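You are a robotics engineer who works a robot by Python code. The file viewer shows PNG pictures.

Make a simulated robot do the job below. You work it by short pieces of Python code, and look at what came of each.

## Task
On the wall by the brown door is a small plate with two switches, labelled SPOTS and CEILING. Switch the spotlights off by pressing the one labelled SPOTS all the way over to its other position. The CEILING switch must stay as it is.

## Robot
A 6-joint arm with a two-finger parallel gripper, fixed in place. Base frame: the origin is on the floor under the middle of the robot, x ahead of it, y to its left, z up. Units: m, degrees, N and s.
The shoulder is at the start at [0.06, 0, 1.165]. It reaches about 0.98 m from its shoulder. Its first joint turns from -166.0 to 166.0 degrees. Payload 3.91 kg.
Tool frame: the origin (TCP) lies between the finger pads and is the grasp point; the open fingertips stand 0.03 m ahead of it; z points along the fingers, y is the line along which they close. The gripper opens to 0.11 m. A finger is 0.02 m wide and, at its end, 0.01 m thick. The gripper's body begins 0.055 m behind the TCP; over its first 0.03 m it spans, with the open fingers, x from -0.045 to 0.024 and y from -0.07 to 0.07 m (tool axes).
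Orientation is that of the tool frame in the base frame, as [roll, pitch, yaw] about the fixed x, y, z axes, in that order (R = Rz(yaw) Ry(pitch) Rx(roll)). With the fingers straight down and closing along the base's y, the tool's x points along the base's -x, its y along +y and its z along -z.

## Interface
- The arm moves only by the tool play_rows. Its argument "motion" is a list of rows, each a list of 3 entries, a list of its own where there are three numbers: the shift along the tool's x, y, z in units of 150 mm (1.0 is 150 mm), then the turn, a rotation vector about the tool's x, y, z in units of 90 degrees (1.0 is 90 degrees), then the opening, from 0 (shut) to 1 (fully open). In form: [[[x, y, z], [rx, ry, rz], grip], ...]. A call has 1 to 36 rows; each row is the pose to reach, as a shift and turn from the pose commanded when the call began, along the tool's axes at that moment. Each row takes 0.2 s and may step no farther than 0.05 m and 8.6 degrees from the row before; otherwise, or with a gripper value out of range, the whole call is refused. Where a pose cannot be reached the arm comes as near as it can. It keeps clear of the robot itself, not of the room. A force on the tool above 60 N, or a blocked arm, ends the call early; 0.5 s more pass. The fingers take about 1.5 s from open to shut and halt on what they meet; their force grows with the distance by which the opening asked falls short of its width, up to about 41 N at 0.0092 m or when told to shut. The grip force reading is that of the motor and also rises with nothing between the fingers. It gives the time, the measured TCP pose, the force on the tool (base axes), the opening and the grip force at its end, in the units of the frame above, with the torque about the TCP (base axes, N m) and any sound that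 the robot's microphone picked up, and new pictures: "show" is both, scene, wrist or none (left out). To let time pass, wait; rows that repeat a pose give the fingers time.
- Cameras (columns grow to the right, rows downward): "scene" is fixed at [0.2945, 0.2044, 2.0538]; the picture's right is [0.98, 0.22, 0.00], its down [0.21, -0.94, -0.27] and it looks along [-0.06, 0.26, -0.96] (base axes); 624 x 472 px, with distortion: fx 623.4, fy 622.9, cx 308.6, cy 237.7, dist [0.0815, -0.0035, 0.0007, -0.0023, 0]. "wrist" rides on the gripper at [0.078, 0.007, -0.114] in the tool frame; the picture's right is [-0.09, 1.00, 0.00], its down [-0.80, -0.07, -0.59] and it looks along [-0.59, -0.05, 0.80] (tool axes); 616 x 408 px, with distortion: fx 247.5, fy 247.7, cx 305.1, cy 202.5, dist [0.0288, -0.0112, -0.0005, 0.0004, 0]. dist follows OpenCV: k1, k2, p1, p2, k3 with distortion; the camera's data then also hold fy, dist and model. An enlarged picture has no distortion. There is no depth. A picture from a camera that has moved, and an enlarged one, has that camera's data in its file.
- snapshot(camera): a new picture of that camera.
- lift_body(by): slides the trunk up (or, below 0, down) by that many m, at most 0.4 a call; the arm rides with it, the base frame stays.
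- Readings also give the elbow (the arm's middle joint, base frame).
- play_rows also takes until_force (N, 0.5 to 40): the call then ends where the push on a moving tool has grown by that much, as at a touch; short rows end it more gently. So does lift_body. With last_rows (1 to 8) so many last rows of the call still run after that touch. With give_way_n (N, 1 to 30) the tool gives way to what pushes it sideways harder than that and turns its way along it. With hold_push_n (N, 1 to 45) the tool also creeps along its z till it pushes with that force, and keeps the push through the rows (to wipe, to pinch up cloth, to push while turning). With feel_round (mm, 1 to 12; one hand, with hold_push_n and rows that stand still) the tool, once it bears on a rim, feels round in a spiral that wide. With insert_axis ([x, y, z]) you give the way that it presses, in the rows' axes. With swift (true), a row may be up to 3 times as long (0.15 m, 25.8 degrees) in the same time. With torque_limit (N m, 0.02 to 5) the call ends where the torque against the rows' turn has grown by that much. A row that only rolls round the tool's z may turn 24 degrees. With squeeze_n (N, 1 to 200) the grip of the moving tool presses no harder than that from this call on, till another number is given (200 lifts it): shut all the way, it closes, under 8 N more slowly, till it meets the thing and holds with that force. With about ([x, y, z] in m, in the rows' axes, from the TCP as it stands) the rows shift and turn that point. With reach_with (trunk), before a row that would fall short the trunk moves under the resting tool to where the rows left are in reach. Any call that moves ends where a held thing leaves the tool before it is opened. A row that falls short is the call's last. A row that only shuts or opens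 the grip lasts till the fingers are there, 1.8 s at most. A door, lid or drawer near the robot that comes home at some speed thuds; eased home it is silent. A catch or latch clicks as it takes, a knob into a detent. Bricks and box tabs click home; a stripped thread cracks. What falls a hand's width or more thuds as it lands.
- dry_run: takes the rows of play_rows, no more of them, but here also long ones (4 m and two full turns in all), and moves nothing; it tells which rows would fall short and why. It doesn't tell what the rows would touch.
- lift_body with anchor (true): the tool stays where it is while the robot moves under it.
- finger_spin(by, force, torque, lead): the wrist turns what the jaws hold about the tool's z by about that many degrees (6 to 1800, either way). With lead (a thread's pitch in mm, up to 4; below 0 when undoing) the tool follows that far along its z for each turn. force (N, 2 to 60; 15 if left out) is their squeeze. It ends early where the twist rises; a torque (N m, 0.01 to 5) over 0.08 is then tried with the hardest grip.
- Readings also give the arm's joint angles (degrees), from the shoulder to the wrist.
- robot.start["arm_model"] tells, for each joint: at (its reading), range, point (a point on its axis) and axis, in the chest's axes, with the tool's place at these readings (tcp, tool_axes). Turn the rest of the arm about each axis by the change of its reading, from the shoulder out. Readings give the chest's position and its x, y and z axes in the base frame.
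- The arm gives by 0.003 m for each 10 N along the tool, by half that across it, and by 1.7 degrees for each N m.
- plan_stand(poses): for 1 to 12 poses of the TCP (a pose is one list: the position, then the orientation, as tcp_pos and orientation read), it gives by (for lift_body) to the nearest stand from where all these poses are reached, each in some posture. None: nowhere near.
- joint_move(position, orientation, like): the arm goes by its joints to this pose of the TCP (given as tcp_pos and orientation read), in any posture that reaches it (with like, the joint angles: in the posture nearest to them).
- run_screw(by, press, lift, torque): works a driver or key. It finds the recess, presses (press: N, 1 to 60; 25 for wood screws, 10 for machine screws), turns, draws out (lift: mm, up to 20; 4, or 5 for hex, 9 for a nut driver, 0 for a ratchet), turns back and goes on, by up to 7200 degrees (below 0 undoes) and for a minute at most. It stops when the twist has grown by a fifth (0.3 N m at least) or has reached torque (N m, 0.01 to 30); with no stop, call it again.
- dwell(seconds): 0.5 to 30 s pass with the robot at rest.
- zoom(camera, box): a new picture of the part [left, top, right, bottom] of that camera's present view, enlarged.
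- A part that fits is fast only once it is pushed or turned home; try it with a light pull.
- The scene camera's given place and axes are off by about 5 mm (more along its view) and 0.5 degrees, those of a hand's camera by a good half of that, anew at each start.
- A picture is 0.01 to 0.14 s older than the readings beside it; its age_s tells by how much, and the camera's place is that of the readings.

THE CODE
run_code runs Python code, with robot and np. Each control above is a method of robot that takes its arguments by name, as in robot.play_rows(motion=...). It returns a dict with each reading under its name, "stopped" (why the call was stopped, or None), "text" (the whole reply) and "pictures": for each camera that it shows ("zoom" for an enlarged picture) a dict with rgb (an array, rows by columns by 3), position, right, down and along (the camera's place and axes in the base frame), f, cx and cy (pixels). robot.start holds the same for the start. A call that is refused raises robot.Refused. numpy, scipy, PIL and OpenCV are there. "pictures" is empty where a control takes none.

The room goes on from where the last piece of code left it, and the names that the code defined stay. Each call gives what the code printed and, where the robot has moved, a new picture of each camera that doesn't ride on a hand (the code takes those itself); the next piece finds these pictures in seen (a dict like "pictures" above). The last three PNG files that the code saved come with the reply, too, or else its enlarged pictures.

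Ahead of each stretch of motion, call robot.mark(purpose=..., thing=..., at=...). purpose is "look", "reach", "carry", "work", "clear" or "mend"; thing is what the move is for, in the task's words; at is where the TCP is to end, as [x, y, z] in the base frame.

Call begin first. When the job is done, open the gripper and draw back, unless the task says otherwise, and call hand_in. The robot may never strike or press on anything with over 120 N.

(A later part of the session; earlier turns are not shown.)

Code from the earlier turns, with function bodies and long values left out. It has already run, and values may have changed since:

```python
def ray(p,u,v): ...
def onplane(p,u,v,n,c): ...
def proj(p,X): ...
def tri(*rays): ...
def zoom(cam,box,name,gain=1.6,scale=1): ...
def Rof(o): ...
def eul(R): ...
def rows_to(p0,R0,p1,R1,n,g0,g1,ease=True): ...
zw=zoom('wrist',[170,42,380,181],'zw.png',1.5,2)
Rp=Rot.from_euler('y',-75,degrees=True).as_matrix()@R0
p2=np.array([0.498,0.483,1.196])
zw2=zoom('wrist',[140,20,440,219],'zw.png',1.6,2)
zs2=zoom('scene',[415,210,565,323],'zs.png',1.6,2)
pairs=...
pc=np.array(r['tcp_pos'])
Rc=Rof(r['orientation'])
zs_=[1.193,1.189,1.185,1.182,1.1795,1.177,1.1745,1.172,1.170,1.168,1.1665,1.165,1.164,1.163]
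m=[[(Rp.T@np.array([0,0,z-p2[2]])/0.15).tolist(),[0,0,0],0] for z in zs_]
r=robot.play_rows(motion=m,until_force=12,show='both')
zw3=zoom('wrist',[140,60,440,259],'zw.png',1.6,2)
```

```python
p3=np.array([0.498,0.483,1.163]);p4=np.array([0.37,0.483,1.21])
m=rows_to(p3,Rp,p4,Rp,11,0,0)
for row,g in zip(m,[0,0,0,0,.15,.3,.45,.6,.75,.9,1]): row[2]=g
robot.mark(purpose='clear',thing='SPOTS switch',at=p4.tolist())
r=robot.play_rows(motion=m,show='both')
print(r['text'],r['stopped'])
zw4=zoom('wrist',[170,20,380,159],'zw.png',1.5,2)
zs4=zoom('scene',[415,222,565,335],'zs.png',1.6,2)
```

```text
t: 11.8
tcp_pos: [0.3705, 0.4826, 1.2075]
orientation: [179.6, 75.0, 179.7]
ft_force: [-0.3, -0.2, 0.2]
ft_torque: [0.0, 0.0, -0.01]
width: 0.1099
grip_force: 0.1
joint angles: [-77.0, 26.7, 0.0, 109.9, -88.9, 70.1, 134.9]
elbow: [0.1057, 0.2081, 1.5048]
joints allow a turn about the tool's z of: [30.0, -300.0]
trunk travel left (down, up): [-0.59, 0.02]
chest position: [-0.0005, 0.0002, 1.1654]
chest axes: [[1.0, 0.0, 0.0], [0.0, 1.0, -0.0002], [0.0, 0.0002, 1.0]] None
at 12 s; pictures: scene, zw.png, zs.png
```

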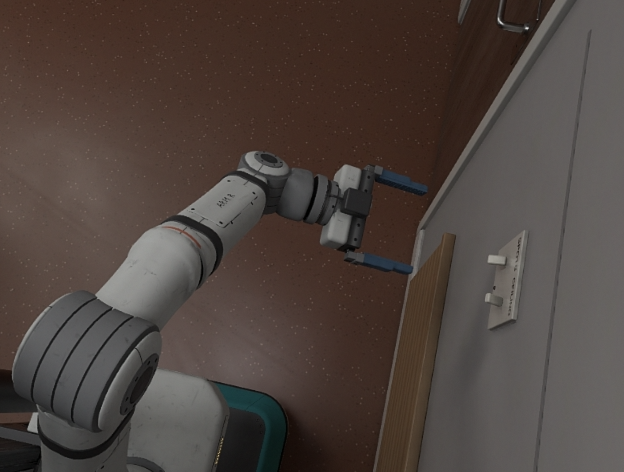

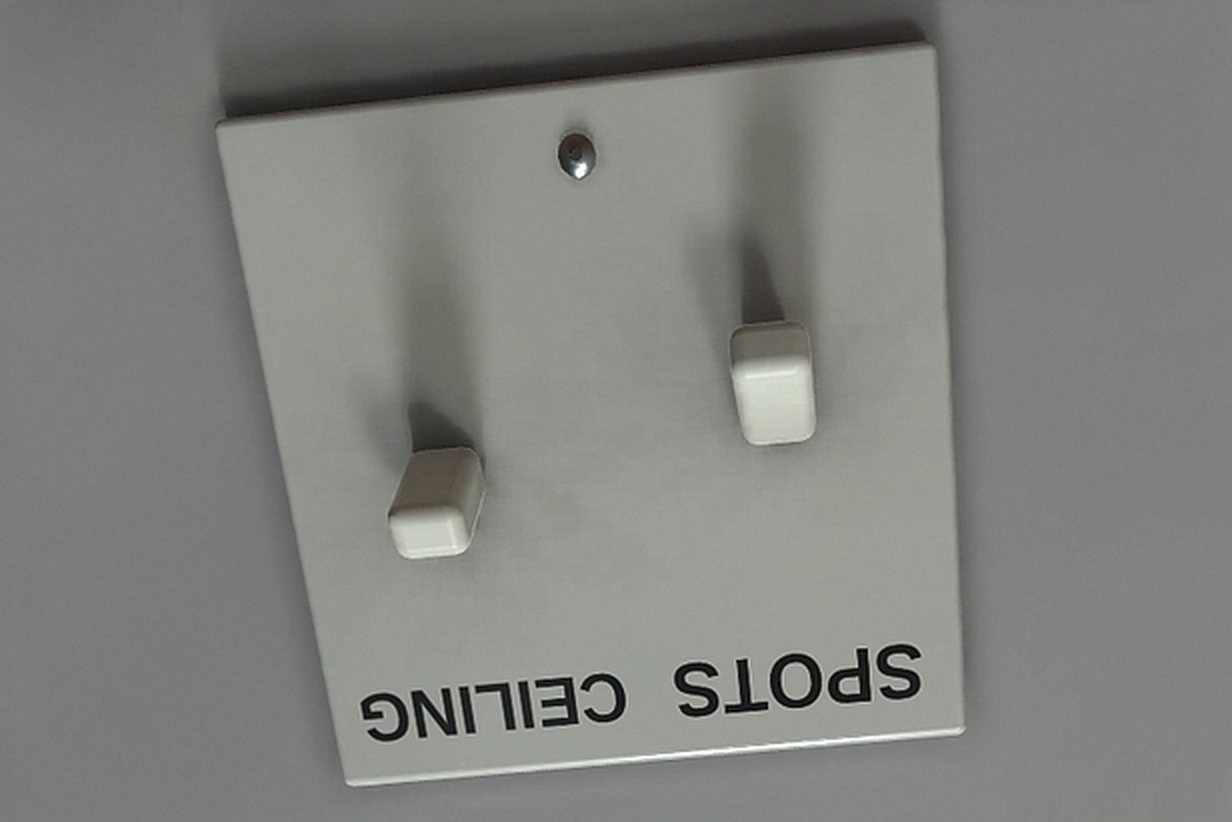

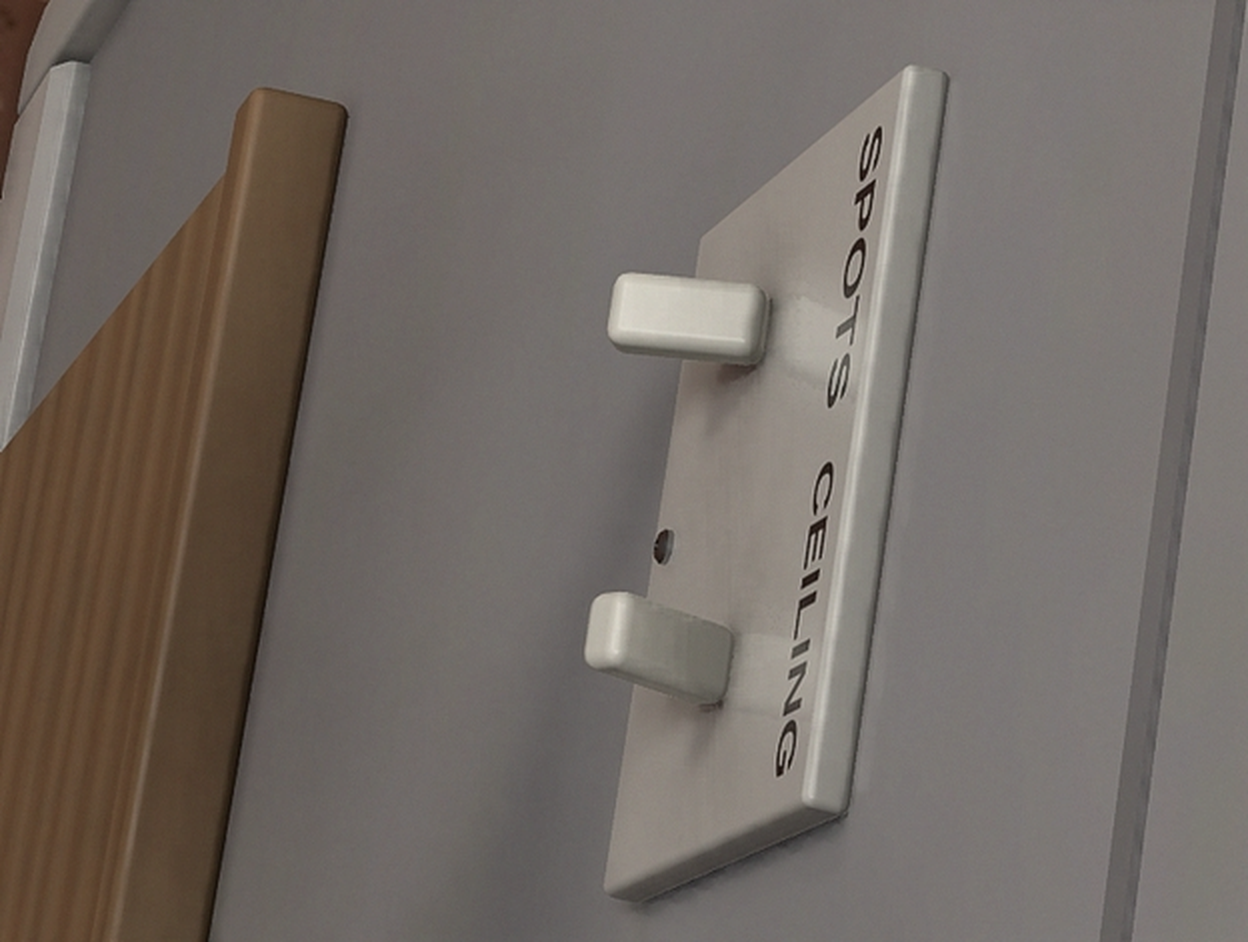

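Request:
hand_in()

```text
Handed in.
```

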